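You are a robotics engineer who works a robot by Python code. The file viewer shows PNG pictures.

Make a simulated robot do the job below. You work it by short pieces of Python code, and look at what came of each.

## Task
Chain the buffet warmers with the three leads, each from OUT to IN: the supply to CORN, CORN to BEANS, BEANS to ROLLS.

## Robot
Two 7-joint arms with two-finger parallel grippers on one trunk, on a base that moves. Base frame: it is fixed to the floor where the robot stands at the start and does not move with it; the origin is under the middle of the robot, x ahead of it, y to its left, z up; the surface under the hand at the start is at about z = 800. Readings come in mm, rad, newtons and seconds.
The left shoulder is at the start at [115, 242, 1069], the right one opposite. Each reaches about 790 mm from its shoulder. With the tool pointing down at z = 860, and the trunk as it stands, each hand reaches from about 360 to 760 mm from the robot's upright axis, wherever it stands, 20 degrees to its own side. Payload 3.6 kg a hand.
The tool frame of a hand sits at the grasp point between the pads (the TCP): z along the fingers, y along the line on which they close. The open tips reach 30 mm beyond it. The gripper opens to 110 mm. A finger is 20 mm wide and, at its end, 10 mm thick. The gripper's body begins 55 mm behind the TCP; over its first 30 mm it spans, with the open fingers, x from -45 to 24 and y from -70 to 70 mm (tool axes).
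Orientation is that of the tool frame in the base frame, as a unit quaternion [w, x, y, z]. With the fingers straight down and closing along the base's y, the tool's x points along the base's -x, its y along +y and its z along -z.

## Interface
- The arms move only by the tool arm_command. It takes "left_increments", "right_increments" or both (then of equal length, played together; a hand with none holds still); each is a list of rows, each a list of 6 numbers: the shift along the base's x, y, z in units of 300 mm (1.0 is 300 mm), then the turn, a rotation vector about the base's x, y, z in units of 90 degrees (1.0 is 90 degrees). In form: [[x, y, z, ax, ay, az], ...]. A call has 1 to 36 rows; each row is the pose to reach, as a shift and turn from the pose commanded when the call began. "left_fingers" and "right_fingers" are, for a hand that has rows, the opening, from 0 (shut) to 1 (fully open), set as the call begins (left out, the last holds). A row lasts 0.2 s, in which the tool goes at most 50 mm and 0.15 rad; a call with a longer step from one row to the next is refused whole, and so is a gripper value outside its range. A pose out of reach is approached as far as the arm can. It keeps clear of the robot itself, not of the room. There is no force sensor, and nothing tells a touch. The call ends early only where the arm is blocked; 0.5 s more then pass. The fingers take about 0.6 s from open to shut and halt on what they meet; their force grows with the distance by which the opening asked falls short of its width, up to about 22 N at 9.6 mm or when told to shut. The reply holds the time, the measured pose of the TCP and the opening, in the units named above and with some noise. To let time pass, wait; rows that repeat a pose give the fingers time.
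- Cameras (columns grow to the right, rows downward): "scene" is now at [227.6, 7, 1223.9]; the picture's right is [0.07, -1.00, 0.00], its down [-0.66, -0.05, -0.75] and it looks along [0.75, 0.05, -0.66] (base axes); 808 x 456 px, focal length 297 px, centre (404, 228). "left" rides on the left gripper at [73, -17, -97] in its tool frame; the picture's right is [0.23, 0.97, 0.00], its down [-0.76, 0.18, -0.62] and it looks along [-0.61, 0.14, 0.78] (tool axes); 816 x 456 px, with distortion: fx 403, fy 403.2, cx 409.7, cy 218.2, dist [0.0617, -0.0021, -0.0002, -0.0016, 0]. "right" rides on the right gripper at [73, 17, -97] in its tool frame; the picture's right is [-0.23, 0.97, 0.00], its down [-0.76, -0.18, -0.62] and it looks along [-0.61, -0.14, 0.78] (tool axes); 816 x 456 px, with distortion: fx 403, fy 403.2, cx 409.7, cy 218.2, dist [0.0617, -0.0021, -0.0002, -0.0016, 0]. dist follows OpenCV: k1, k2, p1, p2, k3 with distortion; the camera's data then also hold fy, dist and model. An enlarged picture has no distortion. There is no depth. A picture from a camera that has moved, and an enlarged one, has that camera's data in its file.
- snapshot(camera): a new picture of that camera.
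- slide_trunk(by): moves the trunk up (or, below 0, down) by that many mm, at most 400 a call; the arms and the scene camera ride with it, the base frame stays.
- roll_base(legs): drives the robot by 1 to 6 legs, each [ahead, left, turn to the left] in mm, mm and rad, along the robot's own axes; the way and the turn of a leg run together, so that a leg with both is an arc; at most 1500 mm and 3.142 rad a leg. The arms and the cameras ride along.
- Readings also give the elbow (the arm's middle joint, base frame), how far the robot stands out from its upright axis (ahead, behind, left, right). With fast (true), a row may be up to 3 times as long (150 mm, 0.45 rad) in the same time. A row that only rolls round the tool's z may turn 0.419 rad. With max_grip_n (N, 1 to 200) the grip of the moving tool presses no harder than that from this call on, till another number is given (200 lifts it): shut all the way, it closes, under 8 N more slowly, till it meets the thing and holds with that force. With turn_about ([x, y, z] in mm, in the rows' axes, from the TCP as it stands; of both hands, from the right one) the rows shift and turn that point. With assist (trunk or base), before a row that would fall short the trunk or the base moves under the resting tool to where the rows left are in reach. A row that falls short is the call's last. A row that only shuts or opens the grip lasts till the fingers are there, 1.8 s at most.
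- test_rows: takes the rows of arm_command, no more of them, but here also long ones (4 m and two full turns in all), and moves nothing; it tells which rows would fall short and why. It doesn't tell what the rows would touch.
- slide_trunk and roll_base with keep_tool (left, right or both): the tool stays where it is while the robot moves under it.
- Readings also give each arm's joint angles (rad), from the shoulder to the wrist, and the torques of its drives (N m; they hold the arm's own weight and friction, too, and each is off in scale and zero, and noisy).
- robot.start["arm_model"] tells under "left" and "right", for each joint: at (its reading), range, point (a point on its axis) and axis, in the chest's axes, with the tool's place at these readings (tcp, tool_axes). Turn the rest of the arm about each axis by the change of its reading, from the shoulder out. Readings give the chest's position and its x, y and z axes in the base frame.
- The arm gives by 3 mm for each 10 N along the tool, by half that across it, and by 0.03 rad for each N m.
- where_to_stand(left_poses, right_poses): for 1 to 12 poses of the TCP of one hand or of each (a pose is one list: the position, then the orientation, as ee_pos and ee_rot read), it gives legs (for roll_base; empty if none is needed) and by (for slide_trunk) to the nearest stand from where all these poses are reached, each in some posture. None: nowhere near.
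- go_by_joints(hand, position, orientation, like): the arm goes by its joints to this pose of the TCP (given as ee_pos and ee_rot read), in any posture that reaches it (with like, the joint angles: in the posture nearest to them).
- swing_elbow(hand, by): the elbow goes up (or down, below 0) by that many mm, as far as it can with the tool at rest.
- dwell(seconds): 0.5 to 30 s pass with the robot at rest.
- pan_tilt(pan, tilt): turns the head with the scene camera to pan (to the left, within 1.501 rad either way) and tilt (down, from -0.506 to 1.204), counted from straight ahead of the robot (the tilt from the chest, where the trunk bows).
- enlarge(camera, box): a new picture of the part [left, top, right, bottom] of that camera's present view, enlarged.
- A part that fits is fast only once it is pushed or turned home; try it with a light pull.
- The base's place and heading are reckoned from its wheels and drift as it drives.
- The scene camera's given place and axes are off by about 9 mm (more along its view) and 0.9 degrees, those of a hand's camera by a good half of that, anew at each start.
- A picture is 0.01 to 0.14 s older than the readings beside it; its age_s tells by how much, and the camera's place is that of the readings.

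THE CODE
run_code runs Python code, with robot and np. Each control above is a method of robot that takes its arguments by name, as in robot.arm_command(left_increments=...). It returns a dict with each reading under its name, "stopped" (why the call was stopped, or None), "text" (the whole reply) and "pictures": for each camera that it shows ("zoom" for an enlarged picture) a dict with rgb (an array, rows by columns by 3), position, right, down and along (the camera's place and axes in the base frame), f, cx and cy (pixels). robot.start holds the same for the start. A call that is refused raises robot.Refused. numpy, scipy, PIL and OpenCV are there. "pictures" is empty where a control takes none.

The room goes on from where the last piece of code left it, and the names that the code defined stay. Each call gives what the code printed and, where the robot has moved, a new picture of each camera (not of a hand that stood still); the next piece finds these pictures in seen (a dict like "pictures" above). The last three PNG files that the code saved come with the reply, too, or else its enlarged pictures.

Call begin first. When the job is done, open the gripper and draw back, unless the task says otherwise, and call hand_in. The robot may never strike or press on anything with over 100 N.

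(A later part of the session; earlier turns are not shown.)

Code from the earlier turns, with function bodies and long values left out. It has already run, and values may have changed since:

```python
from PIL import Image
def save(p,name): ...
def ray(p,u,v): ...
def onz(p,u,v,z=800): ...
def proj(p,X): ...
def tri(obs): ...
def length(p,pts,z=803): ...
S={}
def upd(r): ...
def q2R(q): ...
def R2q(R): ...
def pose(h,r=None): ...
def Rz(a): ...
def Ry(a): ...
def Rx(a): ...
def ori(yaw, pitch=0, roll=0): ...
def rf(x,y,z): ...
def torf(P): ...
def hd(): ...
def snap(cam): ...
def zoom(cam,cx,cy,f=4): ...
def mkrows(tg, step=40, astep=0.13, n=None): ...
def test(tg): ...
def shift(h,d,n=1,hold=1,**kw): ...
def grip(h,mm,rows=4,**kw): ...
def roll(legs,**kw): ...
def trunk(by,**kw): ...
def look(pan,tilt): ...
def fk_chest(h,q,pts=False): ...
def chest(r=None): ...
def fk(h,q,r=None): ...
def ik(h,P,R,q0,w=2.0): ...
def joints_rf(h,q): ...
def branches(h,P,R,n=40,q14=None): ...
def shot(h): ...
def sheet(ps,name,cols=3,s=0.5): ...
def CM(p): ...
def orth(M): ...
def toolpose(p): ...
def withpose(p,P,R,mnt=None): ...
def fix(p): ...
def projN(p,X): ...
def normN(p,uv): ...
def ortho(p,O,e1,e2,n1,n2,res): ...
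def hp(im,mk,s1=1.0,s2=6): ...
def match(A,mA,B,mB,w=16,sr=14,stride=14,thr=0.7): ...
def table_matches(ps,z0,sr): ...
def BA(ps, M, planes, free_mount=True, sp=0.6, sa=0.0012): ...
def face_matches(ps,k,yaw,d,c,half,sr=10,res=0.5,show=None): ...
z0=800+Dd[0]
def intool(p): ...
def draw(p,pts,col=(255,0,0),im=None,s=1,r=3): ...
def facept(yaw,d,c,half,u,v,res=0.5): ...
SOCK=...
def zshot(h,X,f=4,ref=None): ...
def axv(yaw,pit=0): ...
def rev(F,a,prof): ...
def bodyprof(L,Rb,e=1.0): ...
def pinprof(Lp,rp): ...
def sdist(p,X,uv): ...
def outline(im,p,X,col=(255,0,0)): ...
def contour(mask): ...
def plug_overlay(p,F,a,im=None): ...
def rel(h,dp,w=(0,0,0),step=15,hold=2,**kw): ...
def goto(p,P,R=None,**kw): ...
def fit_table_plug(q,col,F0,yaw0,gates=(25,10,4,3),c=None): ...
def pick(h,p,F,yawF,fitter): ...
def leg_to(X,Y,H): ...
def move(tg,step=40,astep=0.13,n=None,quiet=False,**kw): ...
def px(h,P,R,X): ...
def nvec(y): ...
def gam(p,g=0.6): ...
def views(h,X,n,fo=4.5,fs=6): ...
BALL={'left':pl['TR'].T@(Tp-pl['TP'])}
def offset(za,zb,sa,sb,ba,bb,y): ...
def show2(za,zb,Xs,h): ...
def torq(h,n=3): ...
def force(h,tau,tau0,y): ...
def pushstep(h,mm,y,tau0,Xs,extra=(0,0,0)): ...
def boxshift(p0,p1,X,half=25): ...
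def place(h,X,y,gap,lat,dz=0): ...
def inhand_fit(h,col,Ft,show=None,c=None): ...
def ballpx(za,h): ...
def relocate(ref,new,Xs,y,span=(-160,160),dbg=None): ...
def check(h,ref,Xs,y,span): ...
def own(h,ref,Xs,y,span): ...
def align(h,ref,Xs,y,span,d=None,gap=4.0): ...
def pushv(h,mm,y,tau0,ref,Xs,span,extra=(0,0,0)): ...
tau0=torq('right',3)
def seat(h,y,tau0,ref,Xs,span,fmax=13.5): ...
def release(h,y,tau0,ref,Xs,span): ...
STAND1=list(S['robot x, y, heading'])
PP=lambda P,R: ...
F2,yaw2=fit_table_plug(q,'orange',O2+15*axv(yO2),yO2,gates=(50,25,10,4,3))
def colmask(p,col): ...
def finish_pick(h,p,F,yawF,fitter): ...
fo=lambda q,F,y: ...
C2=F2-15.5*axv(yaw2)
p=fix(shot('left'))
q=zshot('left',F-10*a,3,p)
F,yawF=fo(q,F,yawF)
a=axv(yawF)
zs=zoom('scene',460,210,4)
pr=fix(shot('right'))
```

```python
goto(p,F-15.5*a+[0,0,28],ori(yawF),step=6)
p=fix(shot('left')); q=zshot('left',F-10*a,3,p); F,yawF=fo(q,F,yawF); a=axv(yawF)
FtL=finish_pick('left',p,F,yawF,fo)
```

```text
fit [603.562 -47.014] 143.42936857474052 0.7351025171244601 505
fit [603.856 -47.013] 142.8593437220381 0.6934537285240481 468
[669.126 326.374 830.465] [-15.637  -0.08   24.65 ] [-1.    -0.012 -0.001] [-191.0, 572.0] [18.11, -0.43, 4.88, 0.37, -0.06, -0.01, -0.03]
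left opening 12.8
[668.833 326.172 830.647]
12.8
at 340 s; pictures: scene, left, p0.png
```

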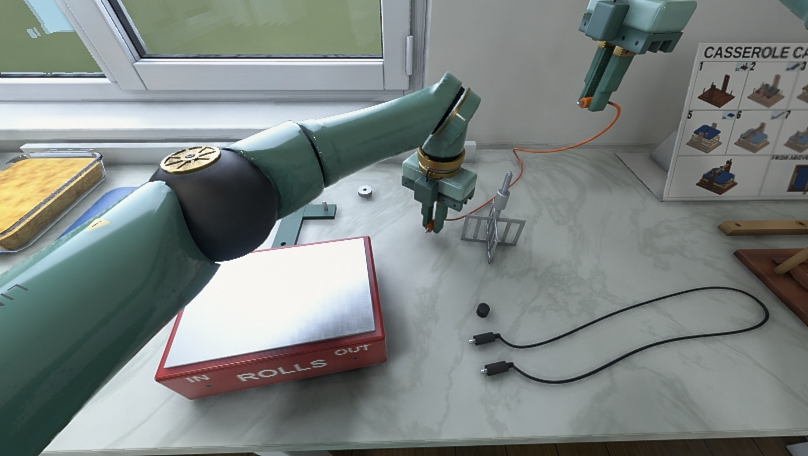

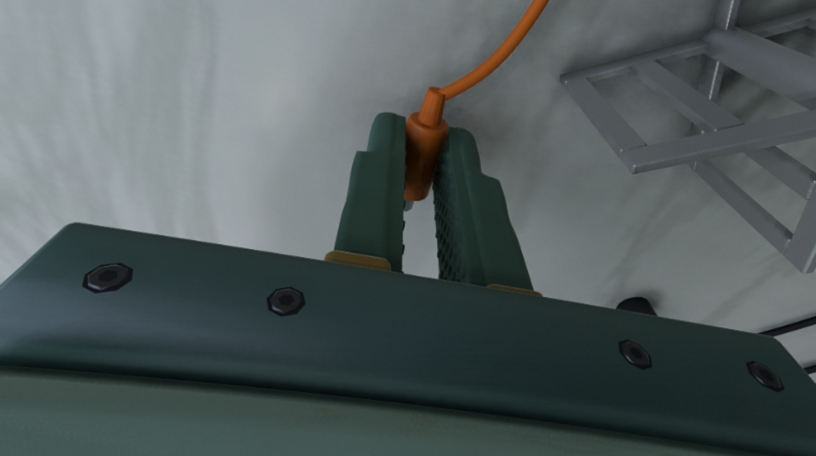

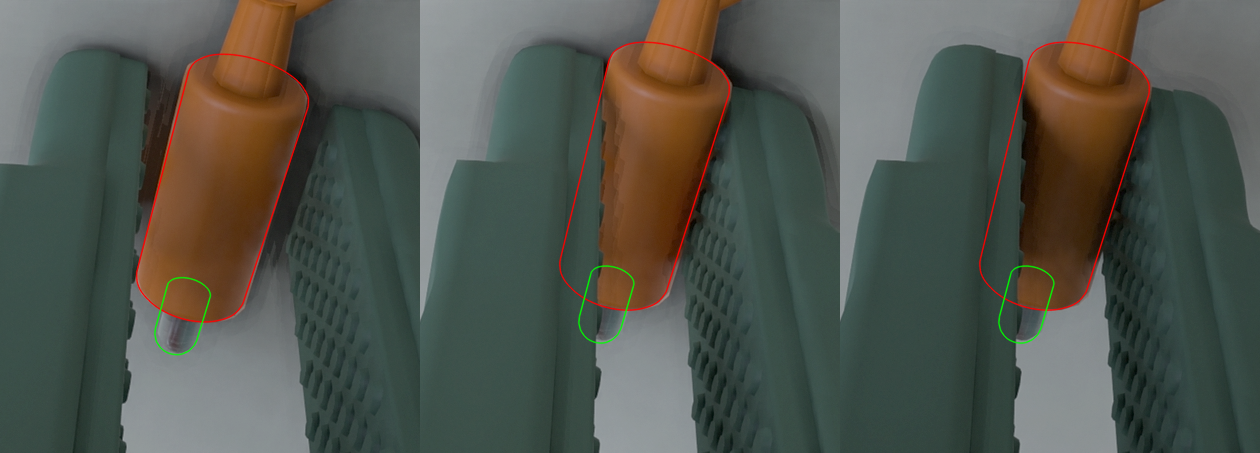

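```python
tilt=Rz(hd())@Ry(-0.35)@Rz(-hd())
move({'left':(rf(628,-35,960),ori(yawF))},step=20)
move({'left':(rf(680,110,1080),tilt@ori(hd()+2.0)),'right':(rf(710,-270,1090),tilt@ori(hd()+1.7))},step=15,astep=0.06)
s1=snap('scene'); save(s1,'p0.png')
move({'left':(rf(680,260,1180),tilt@ori(hd()+1.7)),'right':(rf(690,-250,1180),tilt@ori(hd()+1.4))},step=15,astep=0.06)
```

```text
left rf [627.123 -35.07  960.3  ] err 0.9 0.0065 open 12.8 q [1.983, -0.157, -1.552, 0.677, -2.169, 2.063, -0.49] elb [ 414.568  160.105 1116.6  ]
left rf [ 681.115  110.599 1081.2  ] err 1.7 0.0056 open 12.8 q [2.189, 0.26, -1.555, 1.028, -2.208, 1.936, -1.002] elb [ 403.872  288.292 1176.   ]
right rf [ 711.539 -270.208 1089.7  ] err 1.6 0.0027 open 12.8 q [2.107, 0.457, -1.36, 0.883, 2.084, -2.042, -0.606] elb [ 392.45 -357.69 1155.6 ]
left rf [ 681.542  258.942 1179.6  ] err 1.9 0.0044 open 12.8 q [2.407, 0.41, -1.707, 0.784, -2.096, 2.07, -1.775] elb [ 368.157  332.267 1230.   ]
right rf [ 688.538 -249.433 1181.4  ] err 2.1 0.0073 open 12.8 q [2.297, 0.321, -1.388, 0.672, 2.265, -2.241, -0.257] elb [ 386.214 -319.292 1212.1  ]
at 348 s; pictures: scene, right, left, p0.png
```

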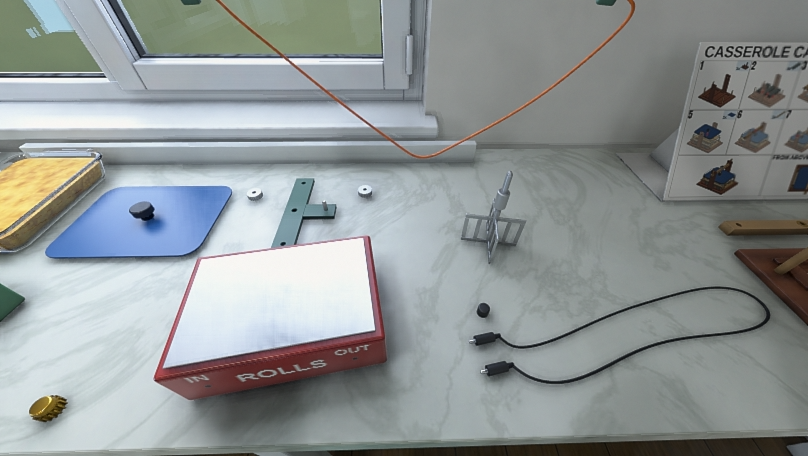

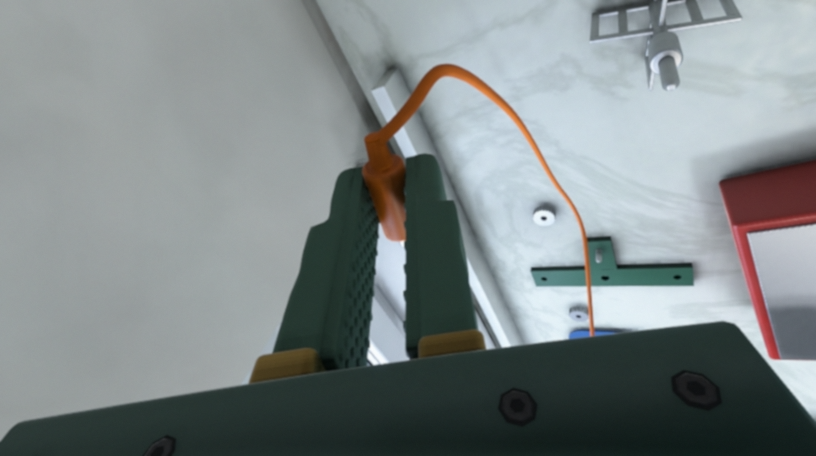

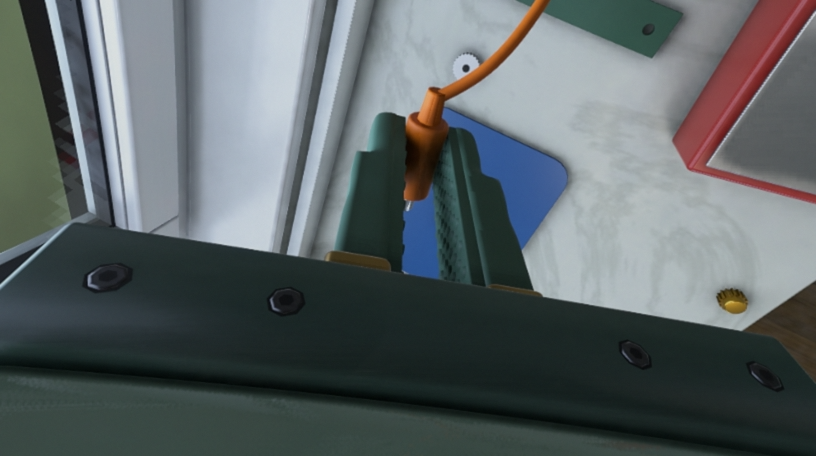

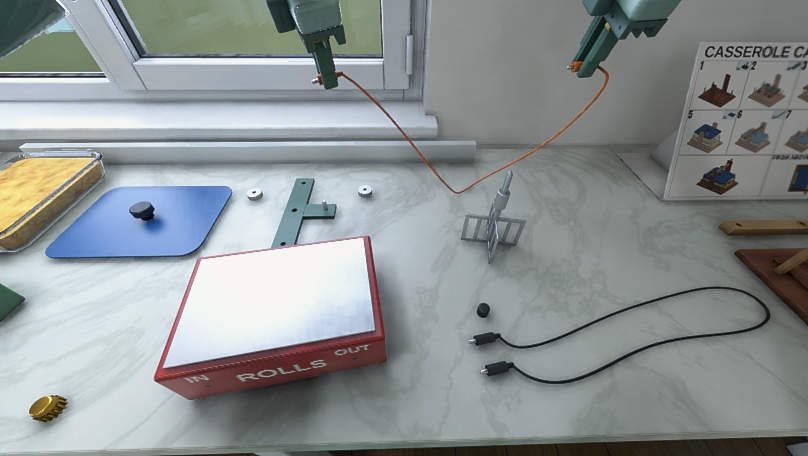

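```python
move({'left':(rf(645,280,1180),tilt@ori(hd()+1.5)),'right':(rf(655,-240,1180),tilt@ori(hd()+1.2))},step=15,astep=0.06)
trunk(130)
print(torf(pose('left')[0]),torf(pose('right')[0]))
s1=snap('scene'); save(s1,'p0.png')
```

```text
left rf [ 641.914  279.338 1178.4  ] err 3.5 0.0092 open 12.8 q [2.45, 0.59, -1.682, 1.068, -2.11, 2.105, -1.88] elb [ 342.205  387.093 1225.8  ]
right rf [ 653.934 -240.704 1179.9  ] err 1.3 0.0101 open 12.8 q [2.332, 0.464, -1.456, 1.0, 2.379, -2.236, 0.15] elb [ 369.287 -361.674 1209.5  ]
trunk [-321.0, 442.0] None [694.0, 298.0, 400.0, 355.0] [  49.136   -4.725 1205.1  ]
[ 643.894  281.32  1307.8  ] [ 654.908 -240.37  1308.3  ]
at 352 s; pictures: scene, right, left, p0.png
```

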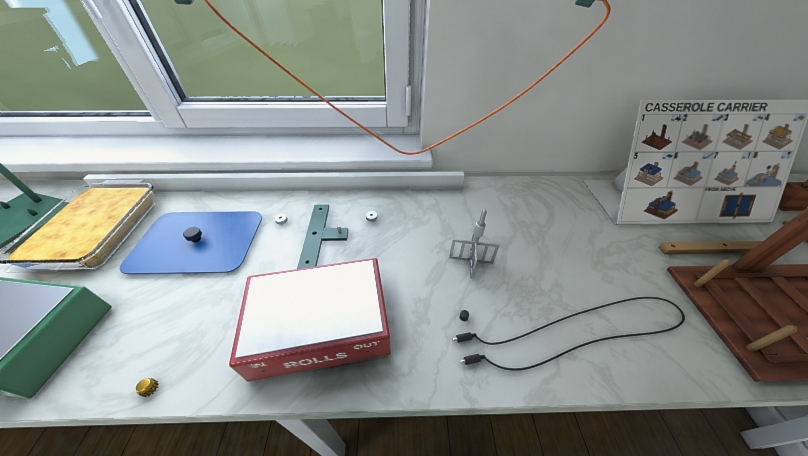

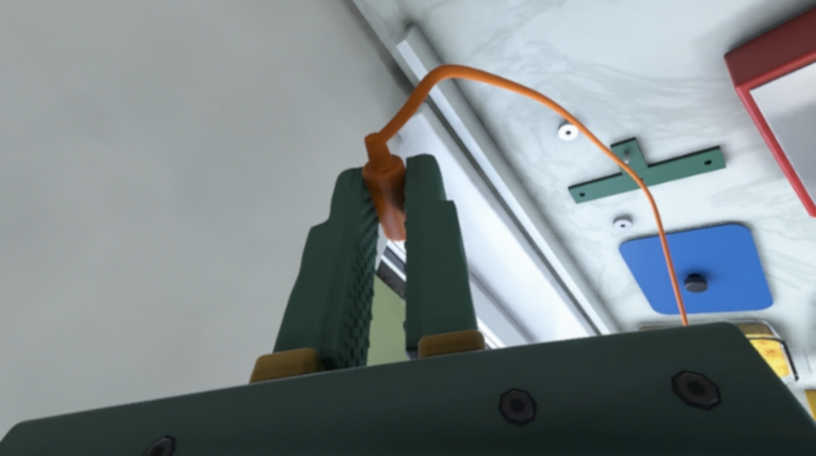

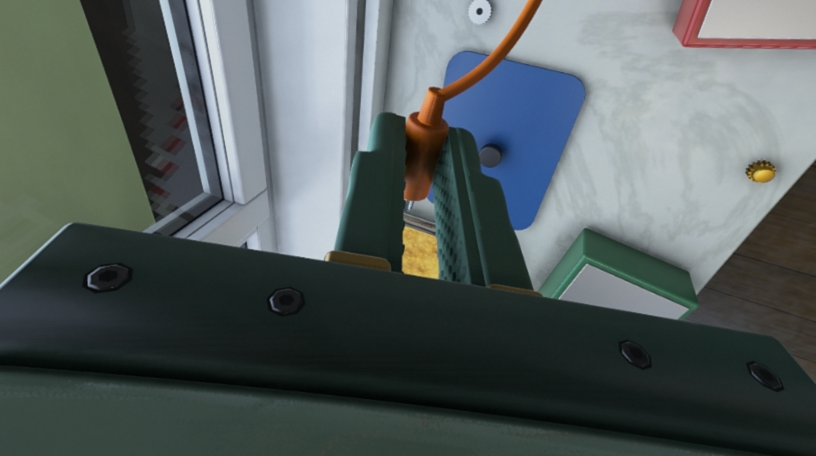

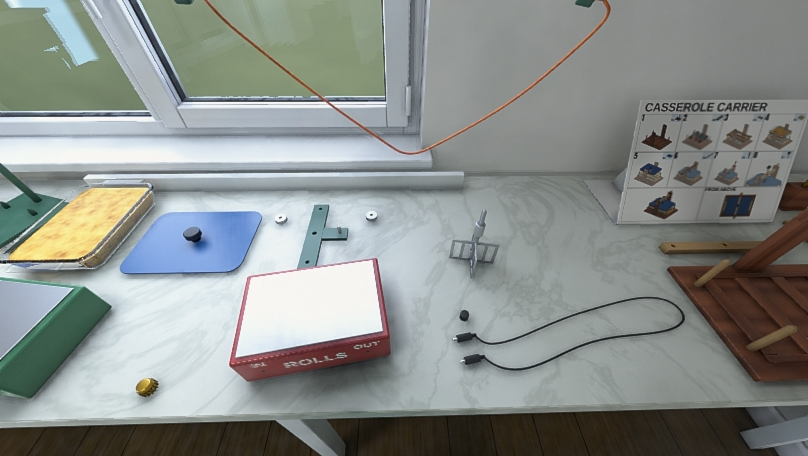

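```python
roll([[-240,0,0]])
move({'left':(rf(520,230,1190),ori(hd()+0.7)),'right':(rf(520,-220,1190),ori(hd()+0.5))},step=20,astep=0.08)
tgt=np.array([STAND1[0],STAND1[1],0])+Rz(STAND1[2])@[-90,-355,0]
l=leg_to(tgt[0],tgt[1],hd()); print(l)
roll([l]); look(0,0.85)
sc=snap('scene')
for n,uv in [('edgeL',(5,267))]: pass
print(projN(sc,SOCK['cornOUT'][0]),projN(sc,SOCK['cornIN'][0]))
```

```text
base [-185.3, 222.7, 0.178] None [694.0, 285.0, 399.0, 352.0]
left rf [ 518.7   229.89 1189.5 ] err 1.3 0.002 open 12.8 q [2.323, 0.632, -1.953, 1.477, -1.749, 1.998, -2.339] elb [ 292.981  409.19  1348.6  ]
right rf [ 520.762 -221.202 1188.5  ] err 2.1 0.0045 open 12.8 q [2.063, 0.665, -1.55, 1.47, 2.69, -2.328, 1.197] elb [ 311.422 -410.019 1295.1  ]
[-21.320008690503826, 905.4706747404928, 0.0]
base [-357.6, 1109.2, 0.169] None [572.0, 282.0, 480.0, 478.0]
[349.475 223.081] [275.343 225.733]
at 364 s; pictures: scene, right, left
```

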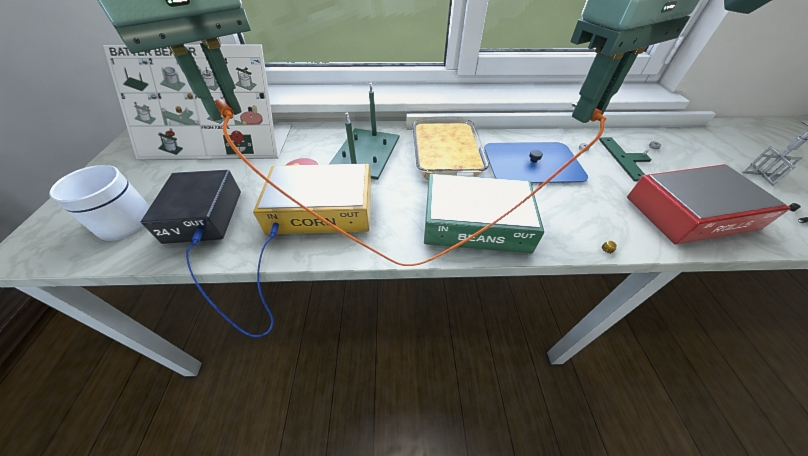

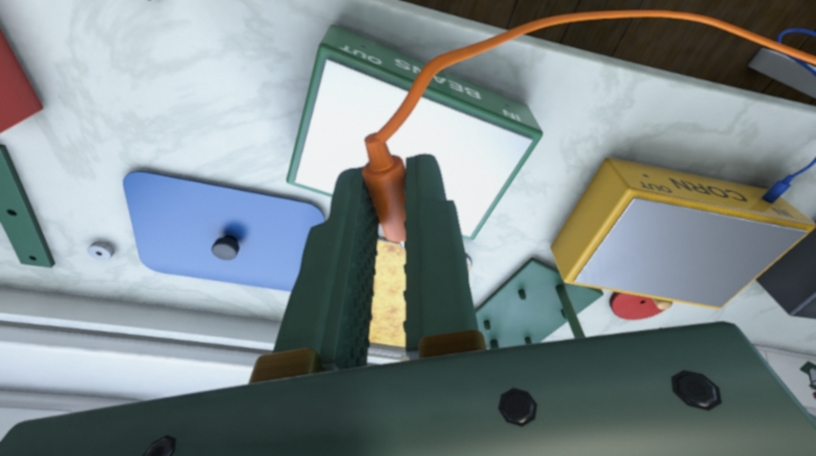

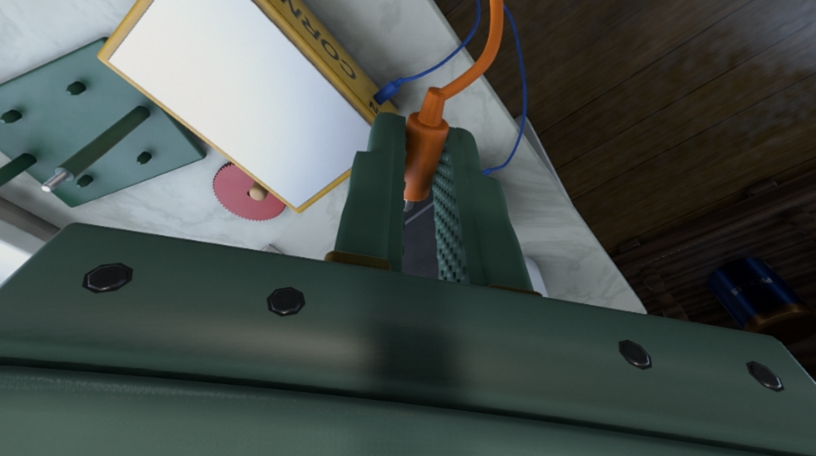

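```python
move({'left':(rf(470,200,1170),ori(hd()+0.3)),'right':(rf(470,-220,1170),ori(hd()+0.1))},step=20,astep=0.08)
roll([[85,0,0]])
trunk(-125)
V=[]
for (xl,yl,zl_,wl,pl_),(xr,yr,zr_,wr,pr_) in [((465,190,960,0.1,0.15),(450,-130,960,-0.1,0.15)),((470,150,910,0.0,0.2),(450,-170,910,-0.1,0.2)),((470,200,900,-0.2,0.1),(455,-220,900,0.1,0.1)),((470,130,900,0.1,0.1),(455,-80,900,-0.3,0.2))]:
    move({'left':(rf(xl,yl,zl_),ori(hd()+wl,pl_)),'right':(rf(xr,yr,zr_),ori(hd()+wr,pr_))},step=20,astep=0.08,quiet=True)
    a_=shot('left'); b_=snap('right'); b_['S']=a_['S']; V+=[a_,b_]
sheet(V,'p0.png',cols=2,s=0.75)
```

```text
left rf [ 469.697  202.179 1170.7  ] err 2.4 0.0025 open 12.8 q [2.321, 0.696, -1.901, 1.738, -1.723, 1.927, -2.498] elb [ 286.314  421.143 1345.2  ]
right rf [ 469.928 -220.38  1170.8  ] err 0.8 0.002 open 12.8 q [2.152, 0.782, -1.67, 1.745, 2.669, -2.15, 1.621] elb [ 289.351 -438.008 1302.5  ]
base [-271.7, 1126.5, 0.166] None [523.0, 324.0, 494.0, 509.0]
trunk [-193.0, 570.0] None [523.0, 324.0, 511.0, 526.0] [  93.461    0.463 1081.2  ]
at 379 s; pictures: scene, right, left, p0.png
```

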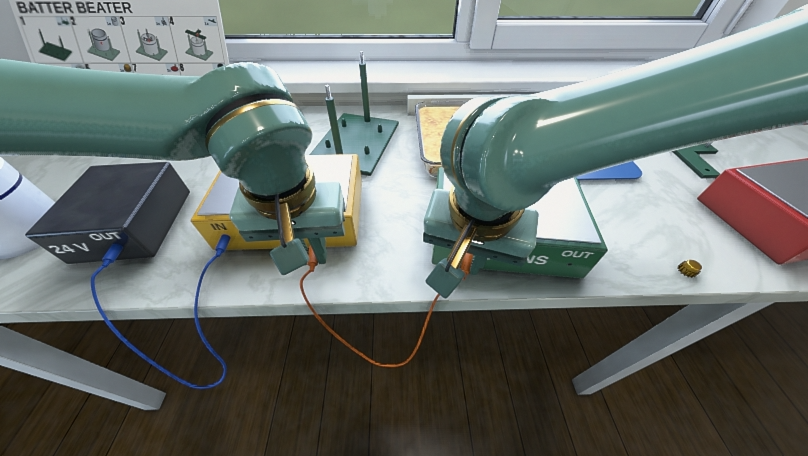

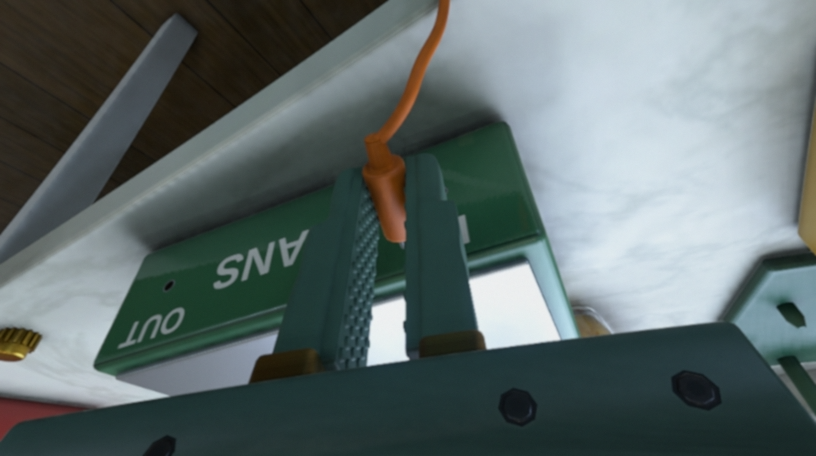

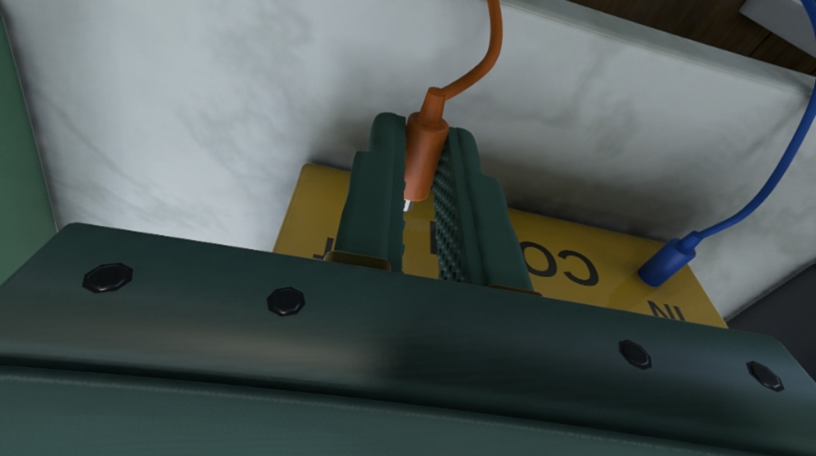

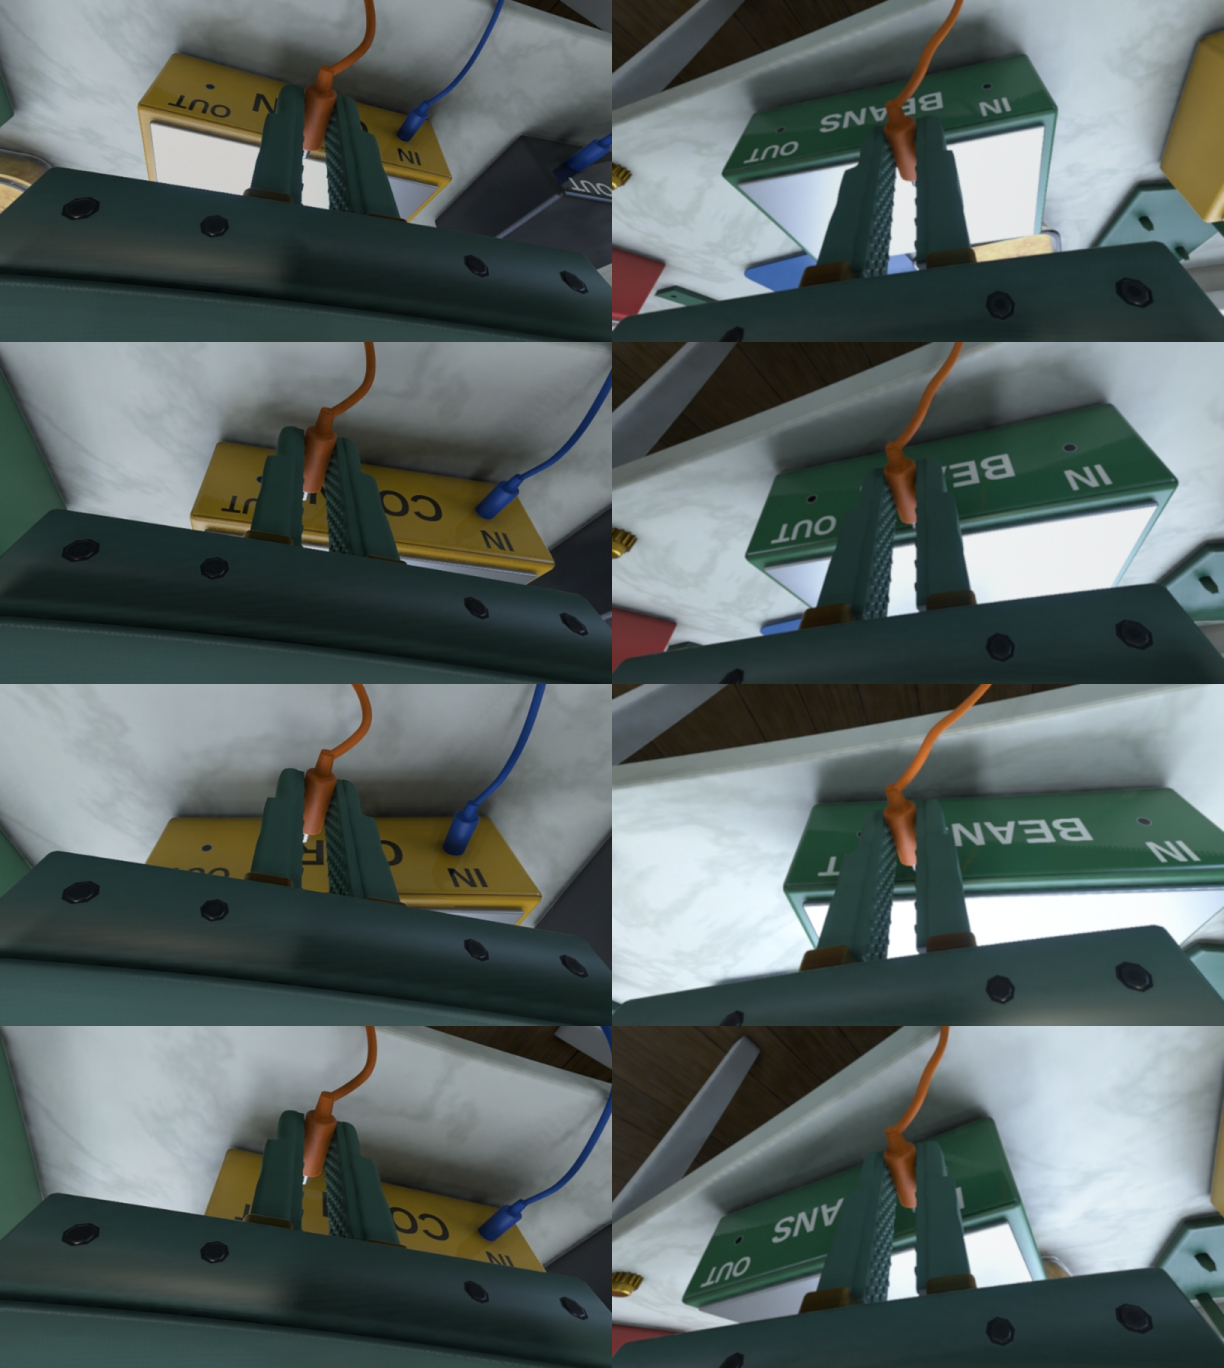

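```python
VF=[fix(v) for v in V]
def sp(i,u,v): return (VF[i],(u-612*(i%2))/0.75,(v-342*(i//2))/0.75)
obs={'cornOUT':[sp(0,210,86),sp(4,207,848)],'beansIN':[sp(1,987,86),sp(3,1069,447),sp(5,1143,821)],'beansOUT':[sp(1,780,130),sp(3,811,498),sp(7,738,1240)]}
for k,o in obs.items():
    print(k,[torf(onz(*x,z=838.7)) for x in o],torf(tri(o)[0]))
bI=np.mean([onz(*x,z=838.7) for x in obs['beansIN']],0); bO=np.mean([onz(*x,z=838.7) for x in obs['beansOUT']],0); cO=np.mean([onz(*x,z=838.7) for x in obs['cornOUT']],0)
d=bI-bO; yBe=np.arctan2(-d[0],d[1]); print(np.linalg.norm(d),yBe-hd())
for i in (1,3,5,7):
    tip=VF[i]['TP']+VF[i]['TR']@[-25,0,25]; print('gap',(bI-tip)@axv(yBe),tip[2])
# CORN direction from its bottom edge
for i,e in ((0,((185,55),(270,80),(425,124))),(2,((228,443),(262,449),(480,483))),(4,((182,818),(258,817),(490,815)))):
    P=[onz(*sp(i,*u),z=802) for u in e]; d=P[-1]-P[0]; print(np.arctan2(-d[0],d[1])-hd())
```

```text
cornOUT [array([542.265, 125.769, 838.7  ]), array([543.525, 125.809, 838.7  ])] [541.719 126.235 840.017]
beansIN [array([505.484, -81.636, 838.7  ]), array([503.73 , -82.619, 838.7  ]), array([504.182, -82.123, 838.7  ])] [505.308 -81.684 837.794]
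beansOUT [array([ 489.22 , -252.419,  838.7  ]), array([ 487.182, -252.556,  838.7  ]), array([ 487.595, -252.212,  838.7  ])] [ 488.663 -253.261  837.886]
171.06418460702093 -0.0964067049855228
gap 20.69245749722544 940.0549247110127
gap 16.669807921861803 890.679571369055
gap 7.981701797015602 876.5286735263192
gap 20.17417936944207 880.5380983144634
0.03284059179539264
0.04903336786691215
0.0616133123050151
at 379 s; pictures: none, as the robot has not moved
```

```python
Oref=rf(550,0,800); eu=Rz(hd())@[1,0,0]; ev=Rz(hd())@[0,1,0]
y1=hd()+0.045; y2=yBe; c1=cO+85*nvec(y1)[1]; c2=(bI+bO)/2; d1=(cO-Oref)@axv(y1); d2=(bI-Oref)@axv(y2); psV=VF
for it in range(2):
    M=table_matches(psV,z0,6)+face_matches(psV,1,y1,d1,c1,120,show='p0.png')+face_matches(psV,2,y2,d2,c2,120,show='p1.png')
    t,Rm,P,R,N,Dd=BA(V,M,[[800],[y1,d1],[y2,d2]],free_mount=False)
    psV=[withpose(p,P[i],R[i]) for i,p in enumerate(V)]; y1,y2=np.arctan2(N[1:,1],N[1:,0]); d1,d2=Dd[1:]
    print(y1-hd(),y2-hd(),[(m[2],len(m[3])) for m in M if m[2]])
```

```text
n 366 median px 0.2542891232801573 mount [[0. 0. 0. 0. 0. 0.]
 [0. 0. 0. 0. 0. 0.]] sd [4. 4. 4. 7. 7. 7. 4. 4. 4. 7. 7. 7.] pose sd [0.378 0.221 0.157 0.335 0.269 0.226] planes [[-0.001  0.     1.   ]
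 [ 0.976  0.218  0.   ]
 [ 0.998  0.069  0.   ]] [ -0.917  -0.444 -37.263]
0.053303371414561374 -0.09726323362823797 [(1, 11), (1, 20), (1, 3), (1, 12), (1, 17), (1, 2), (2, 24), (2, 12), (2, 38), (2, 31), (2, 14), (2, 6)]
n 364 median px 0.24390043387906302 mount [[0. 0. 0. 0. 0. 0.]
 [0. 0. 0. 0. 0. 0.]] sd [4. 4. 4. 7. 7. 7. 4. 4. 4. 7. 7. 7.] pose sd [0.378 0.226 0.159 0.332 0.253 0.229] planes [[-0.001  0.     1.   ]
 [ 0.976  0.219  0.   ]
 [ 0.998  0.069  0.   ]] [ -0.968  -0.25  -37.349]
0.05429961593145888 -0.09683834283742461 [(1, 8), (1, 16), (1, 2), (1, 9), (1, 18), (2, 27), (2, 17), (2, 39), (2, 32), (2, 15), (2, 6)]
at 379 s; pictures: p0.png, p1.png
```

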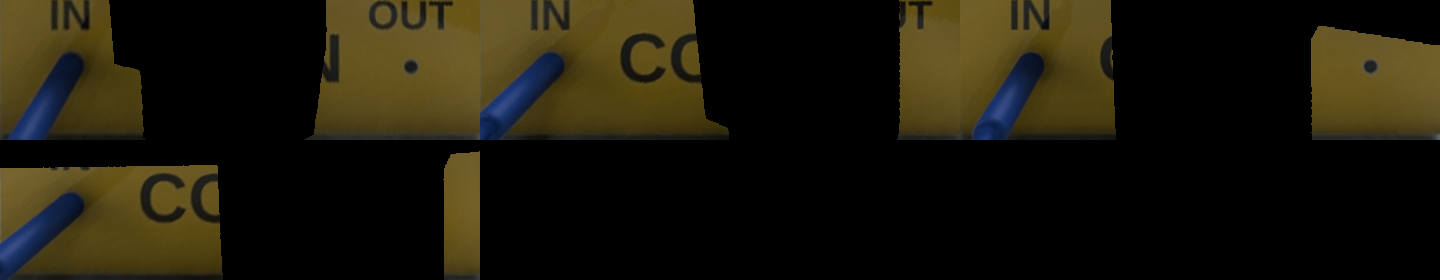

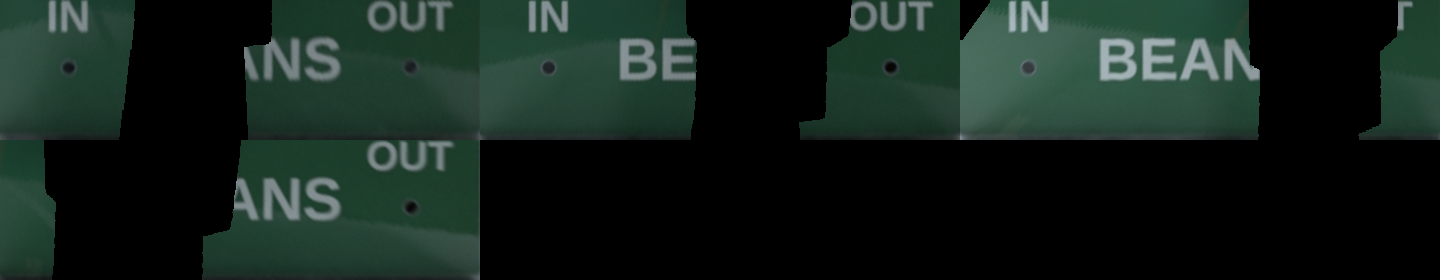

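```python
SOCK['cornOUT']=(facept(y1,d1,c1,120,410.5,66.5),y1); SOCK['beansIN']=(facept(y2,d2,c2,120,68.5,67.5),y2); SOCK['beansOUT']=(facept(y2,d2,c2,120,410.5,67.5),y2)
X,yS=SOCK['cornOUT']; n_,l_=nvec(yS); print(torf(X))
BALL['left']=np.array([-22.0,-0.1,24.6])
PR,RR=rf(462,-72,918),ori(hd()+0.65,0.35); print(px('right',PR,RR,X))
Pl,Rl=place('left',X,yS,35,-7,5)
move({'left':(Pl,Rl),'right':(PR,RR)},step=15,astep=0.08)
p=fix(shot('left')); goto(p,*place('left',X,yS,12,-7),step=10)
pl,pr,zl,zr=views('left',X,n_,4.5,6); show2(zl,zr,X,'left')
```

```text
[542.927 125.537 838.75 ]
[586.911 236.283]
left rf [487.309 113.881 869.5  ] err 1.8 0.0064 open 12.8 q [1.988, 0.55, -1.812, 1.902, -1.99, 1.649, -2.251] elb [ 390.96   382.738 1111.7  ]
right rf [460.084 -72.892 916.8  ] err 2.2 0.007 open 12.8 q [2.059, 0.62, -1.74, 2.206, 1.824, -1.454, 1.41] elb [ 377.086 -398.018 1132.3  ]
pred sock [415.219 312.492] ball [382.023 200.622]
pred sock [345.476 289.203] ball [377.727 237.231]
at 384 s; pictures: scene, right, left, p0.png, p1.png
```

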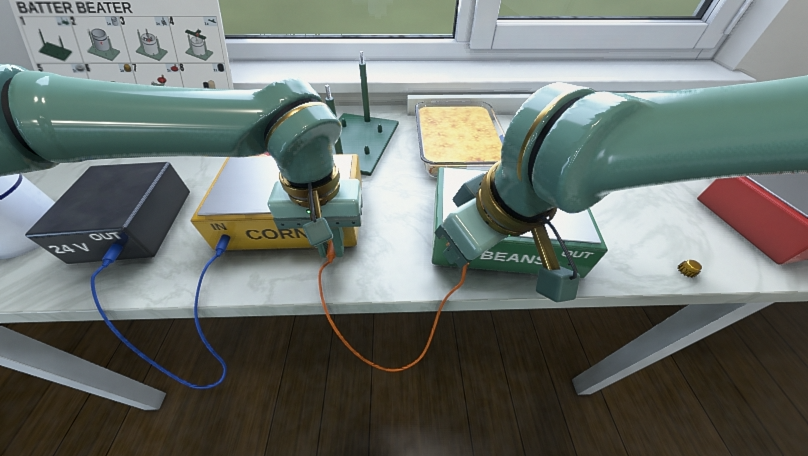

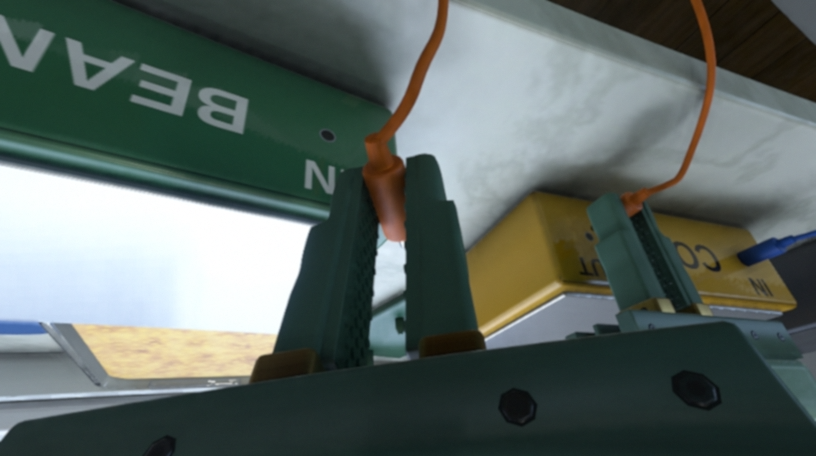

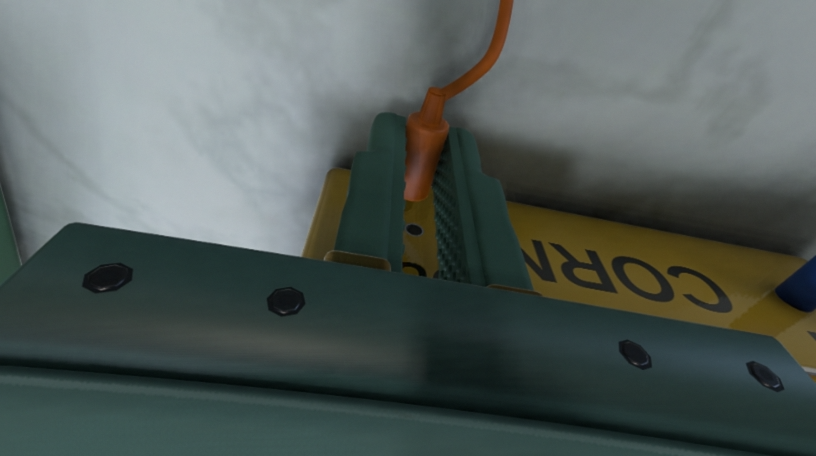

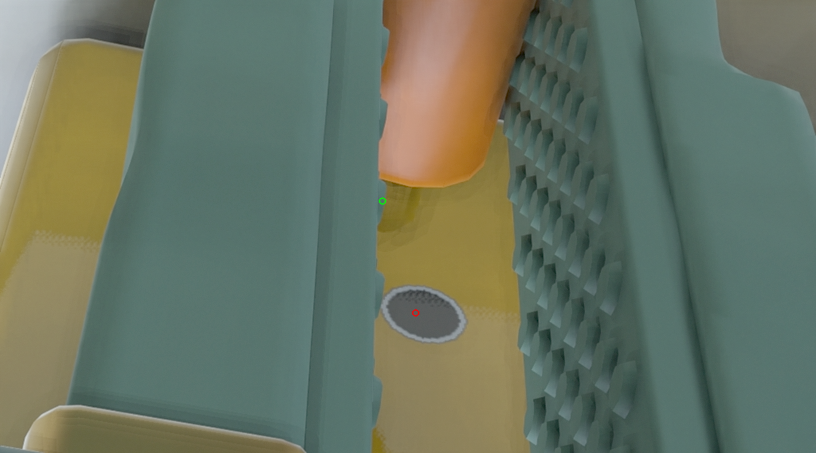

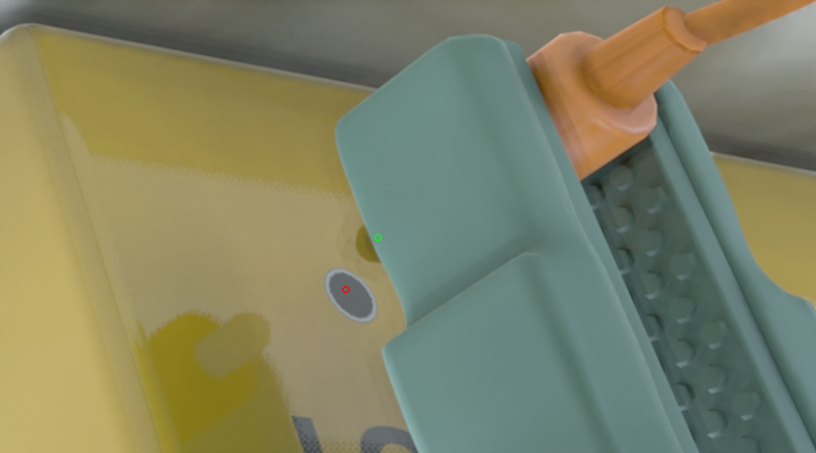

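```python
Xs,Tp,d=offset(zl,zr,(423.5,314),(351,295.5),(386,198.5),(378,241),yS)
BALL['left']=zl['TR'].T@(Tp-zl['TP']); ref=pl; refside=pr; span=(-28,150)
d=align('left',ref,Xs,yS,span,d,gap=4.3)
zl,zr,d=check('left',ref,Xs,yS,span)
```

```text
res [0.27 0.27] [0.339 0.339] offset n,l,z [11.417  6.053  0.453] ball in tool [-21.941   0.073  24.382]
relocate [73, 25] [-0.196  0.194 -0.178  0.339 -0.543  0.998] med px 0.05
offset [ 3.986  0.131 -0.706]
relocate [74, 25] [ 0.333 -0.205  0.419 -1.041 -0.207  0.109] med px 0.04
offset [3.772 0.325 0.245]
relocate [74, 25] [ 0.253 -0.249  0.393 -0.977 -0.356  0.128] med px 0.03
offset by own camera [3.742 0.321 0.213]
pred sock [397.921 275.815] ball [403.8   239.633]
pred sock [352.262 269.989] ball [371.198 253.489]
at 388 s; pictures: scene, left, p0.png, p1.png
```

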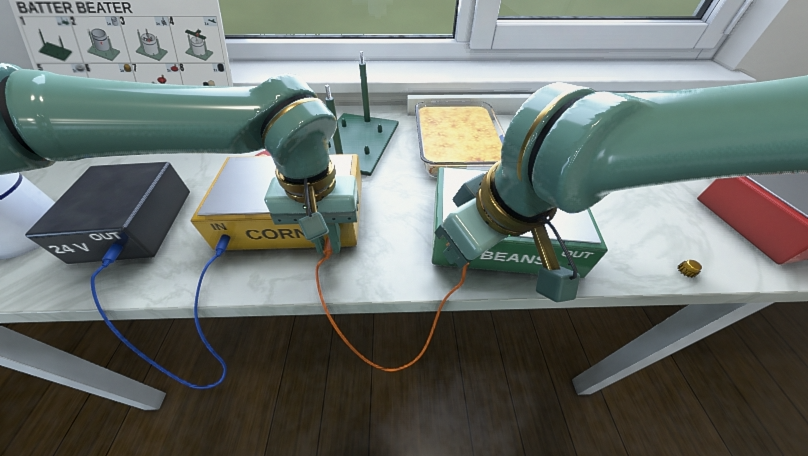

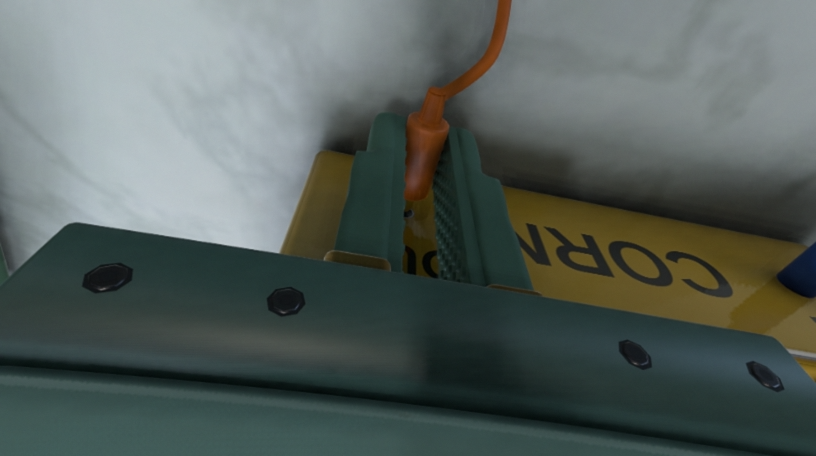

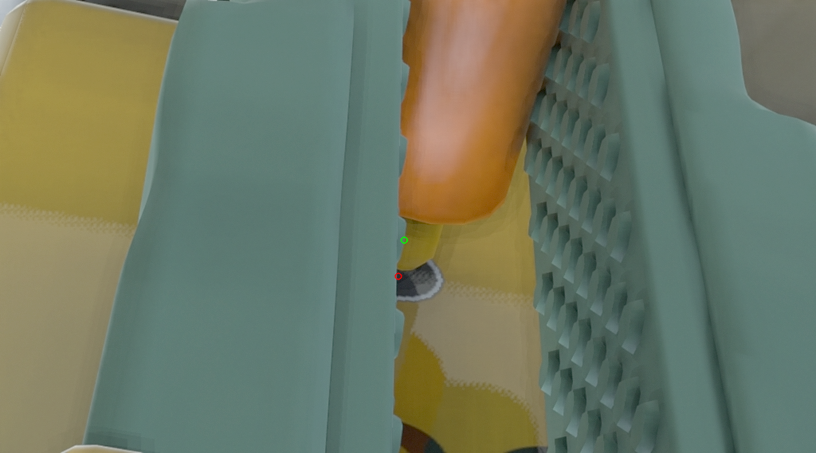

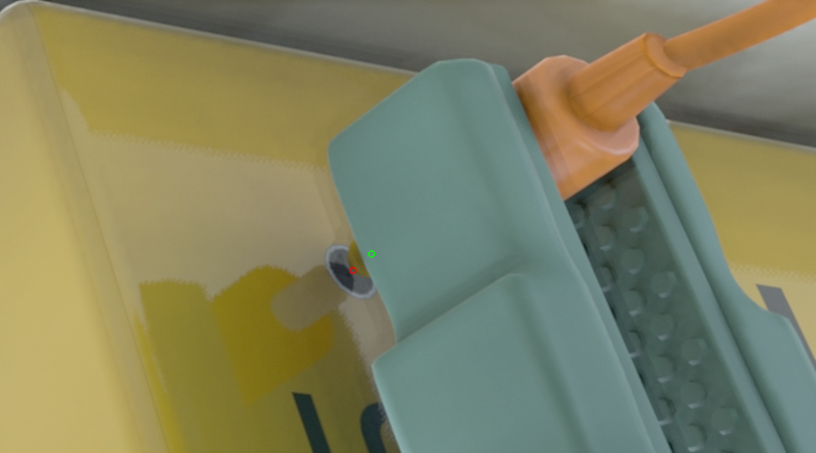

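```python
def insert(h,y,ref,Xs,span):
    global tau0
    tau0=torq(h,3)
    for mm in (4,3,3,3):
        Fc,dep=pushv(h,mm,y,tau0,ref,Xs,span)
        if Fc[0]>12.5: break
    if dep<4: print('NOT IN'); return False
    seat(h,y,tau0,ref,Xs,span); return True
ok=insert('left',yS,ref,Xs,span)
zl,zr,d=check('left',ref,Xs,yS,span)
```

```text
push 4 F [ 2.4 -0.5  0.8] depth kin -0.5 vis [-0.88  0.2   0.04]
push 3 F [ 5.4 -1.2 -1.4] depth kin 0.4 vis [0.41 0.25 0.05]
push 3 F [ 9.1 -1.7 -1.5] depth kin 3.1 vis [2.42 0.19 0.16]
push 3 F [ 8.8 -1.6  1.1] depth kin 4.9 vis [4.98 0.2  0.17]
push 1.8 F [ 8.9 -1.6  1. ] depth kin 7.1 vis [6.95 0.2  0.19]
push 1.8 F [12.7 -1.6  0.7] depth kin 6.9 vis [7.19 0.23 0.2 ]
push 1.8 F [17.2 -2.2 -1.1] depth kin 7.7 vis [7.36 0.24 0.31]
push -7.797406382242038 F [-1.7  0.1 -1.5] depth kin 8.3 vis [7.44 0.19 0.27]
push -0.911906963579489 F [-3.9  0.4 -1.5] depth kin 7.3 vis [7.38 0.19 0.23]
home 7.358480396622946 under pull 7.38072951091877 -3.923621001032861
relocate [74, 9] [ 0.041  0.175  1.148 -0.378  0.423  1.62 ] med px 0.04
offset by own camera [-7.349  0.213  0.216]
pred sock [408.029 221.404] ball [386.084 288.986]
pred sock [381.262 252.289] ball [338.434 278.716]
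at 408 s; pictures: scene, left, p0.png, p1.png
```

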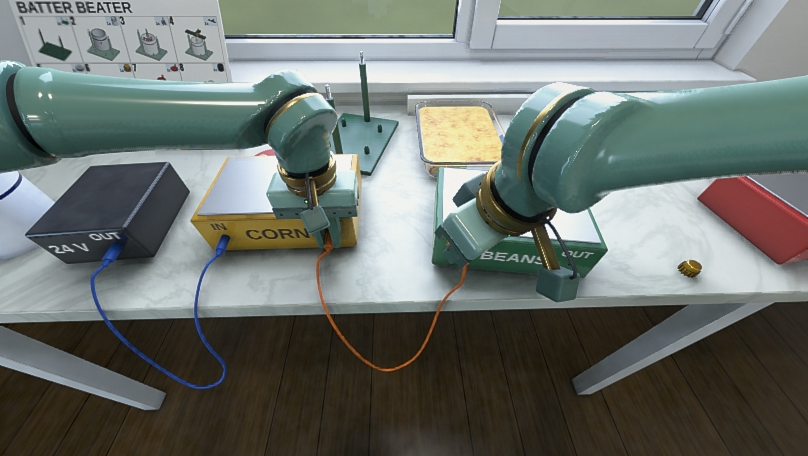

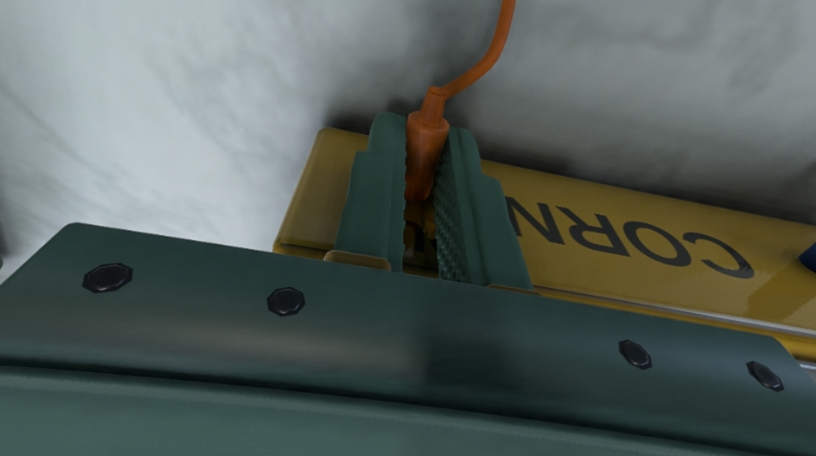

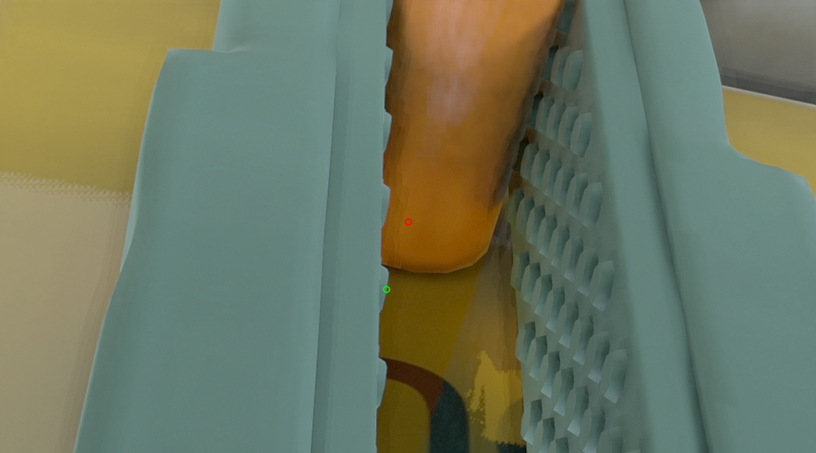

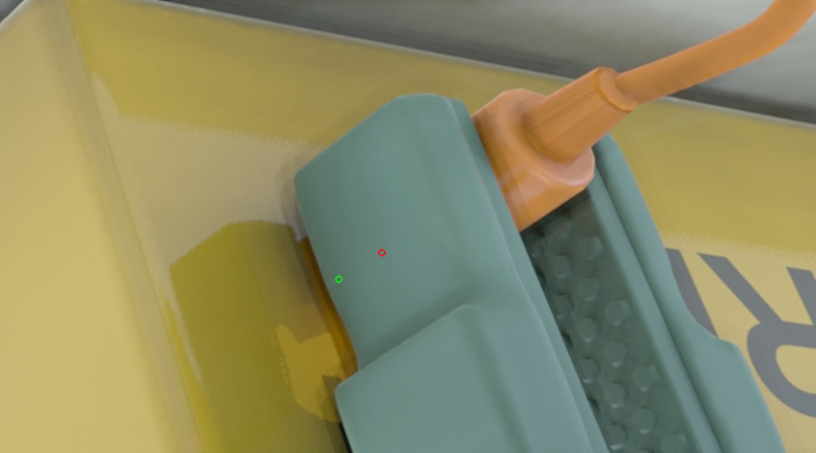

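```python
release('left',yS,tau0,ref,Xs,span)
import shutil; shutil.copy('p0.png','p2.png')
SOCK['cornOUT']=(Xs,yS)
X,yS=SOCK['beansIN']; n_,l_=nvec(yS); BALL['right']=np.array([-22.0,-0.2,23.6])
PLf,RLf=rf(468,128,925),ori(hd()-0.6,0.4); print(px('left',PLf,RLf,X),ik('left',PLf,RLf,np.array(S['left_joint angles'])))
move({'left':(PLf,RLf),'right':place('right',X,yS,35,9,35)},step=15,astep=0.08,left_fingers=0.1)
move({'right':place('right',X,yS,30,9,3)},step=15)
p=fix(shot('right')); goto(p,*place('right',X,yS,13,9),step=10)
pr,pl,zr,zl=views('right',X,n_,4.5,6); show2(zr,zl,X,'right')
```

```text
push 5 F [ 5.1 -0.8  0.5] depth kin 7.4 vis [7.4  0.19 0.28]
push -1.2031919636356054 F [ 3.  -0.9 -1.5] depth kin 7.5 vis [7.42 0.19 0.29]
left opening 45.2
[151.693 154.147] (array([ 2.099,  0.813, -1.774,  2.28 , -2.155,  1.406, -2.626]), np.float64(0.01535461972390823))
left rf [467.051 127.883 925.   ] err 1.0 0.0051 open 10.5 q [2.105, 0.812, -1.782, 2.279, -2.149, 1.398, -2.625] elb [ 338.967  455.146 1133.4  ]
right rf [447.618 -66.782 896.7  ] err 1.2 0.007 open 12.8 q [2.18, 0.41, -1.915, 1.981, 2.239, -1.51, 2.014] elb [ 395.041 -340.05  1166.1  ]
right rf [451.63 -66.44 864.8 ] err 2.4 0.0072 open 12.8 q [2.108, 0.403, -1.946, 1.969, 2.133, -1.466, 2.012] elb [ 404.102 -337.411 1147.1  ]
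pred sock [377.82  309.088] ball [453.997 208.089]
pred sock [468.415 313.097] ball [451.345 247.475]
at 423 s; pictures: scene, right, left, p2.png, p0.png, p1.png
```

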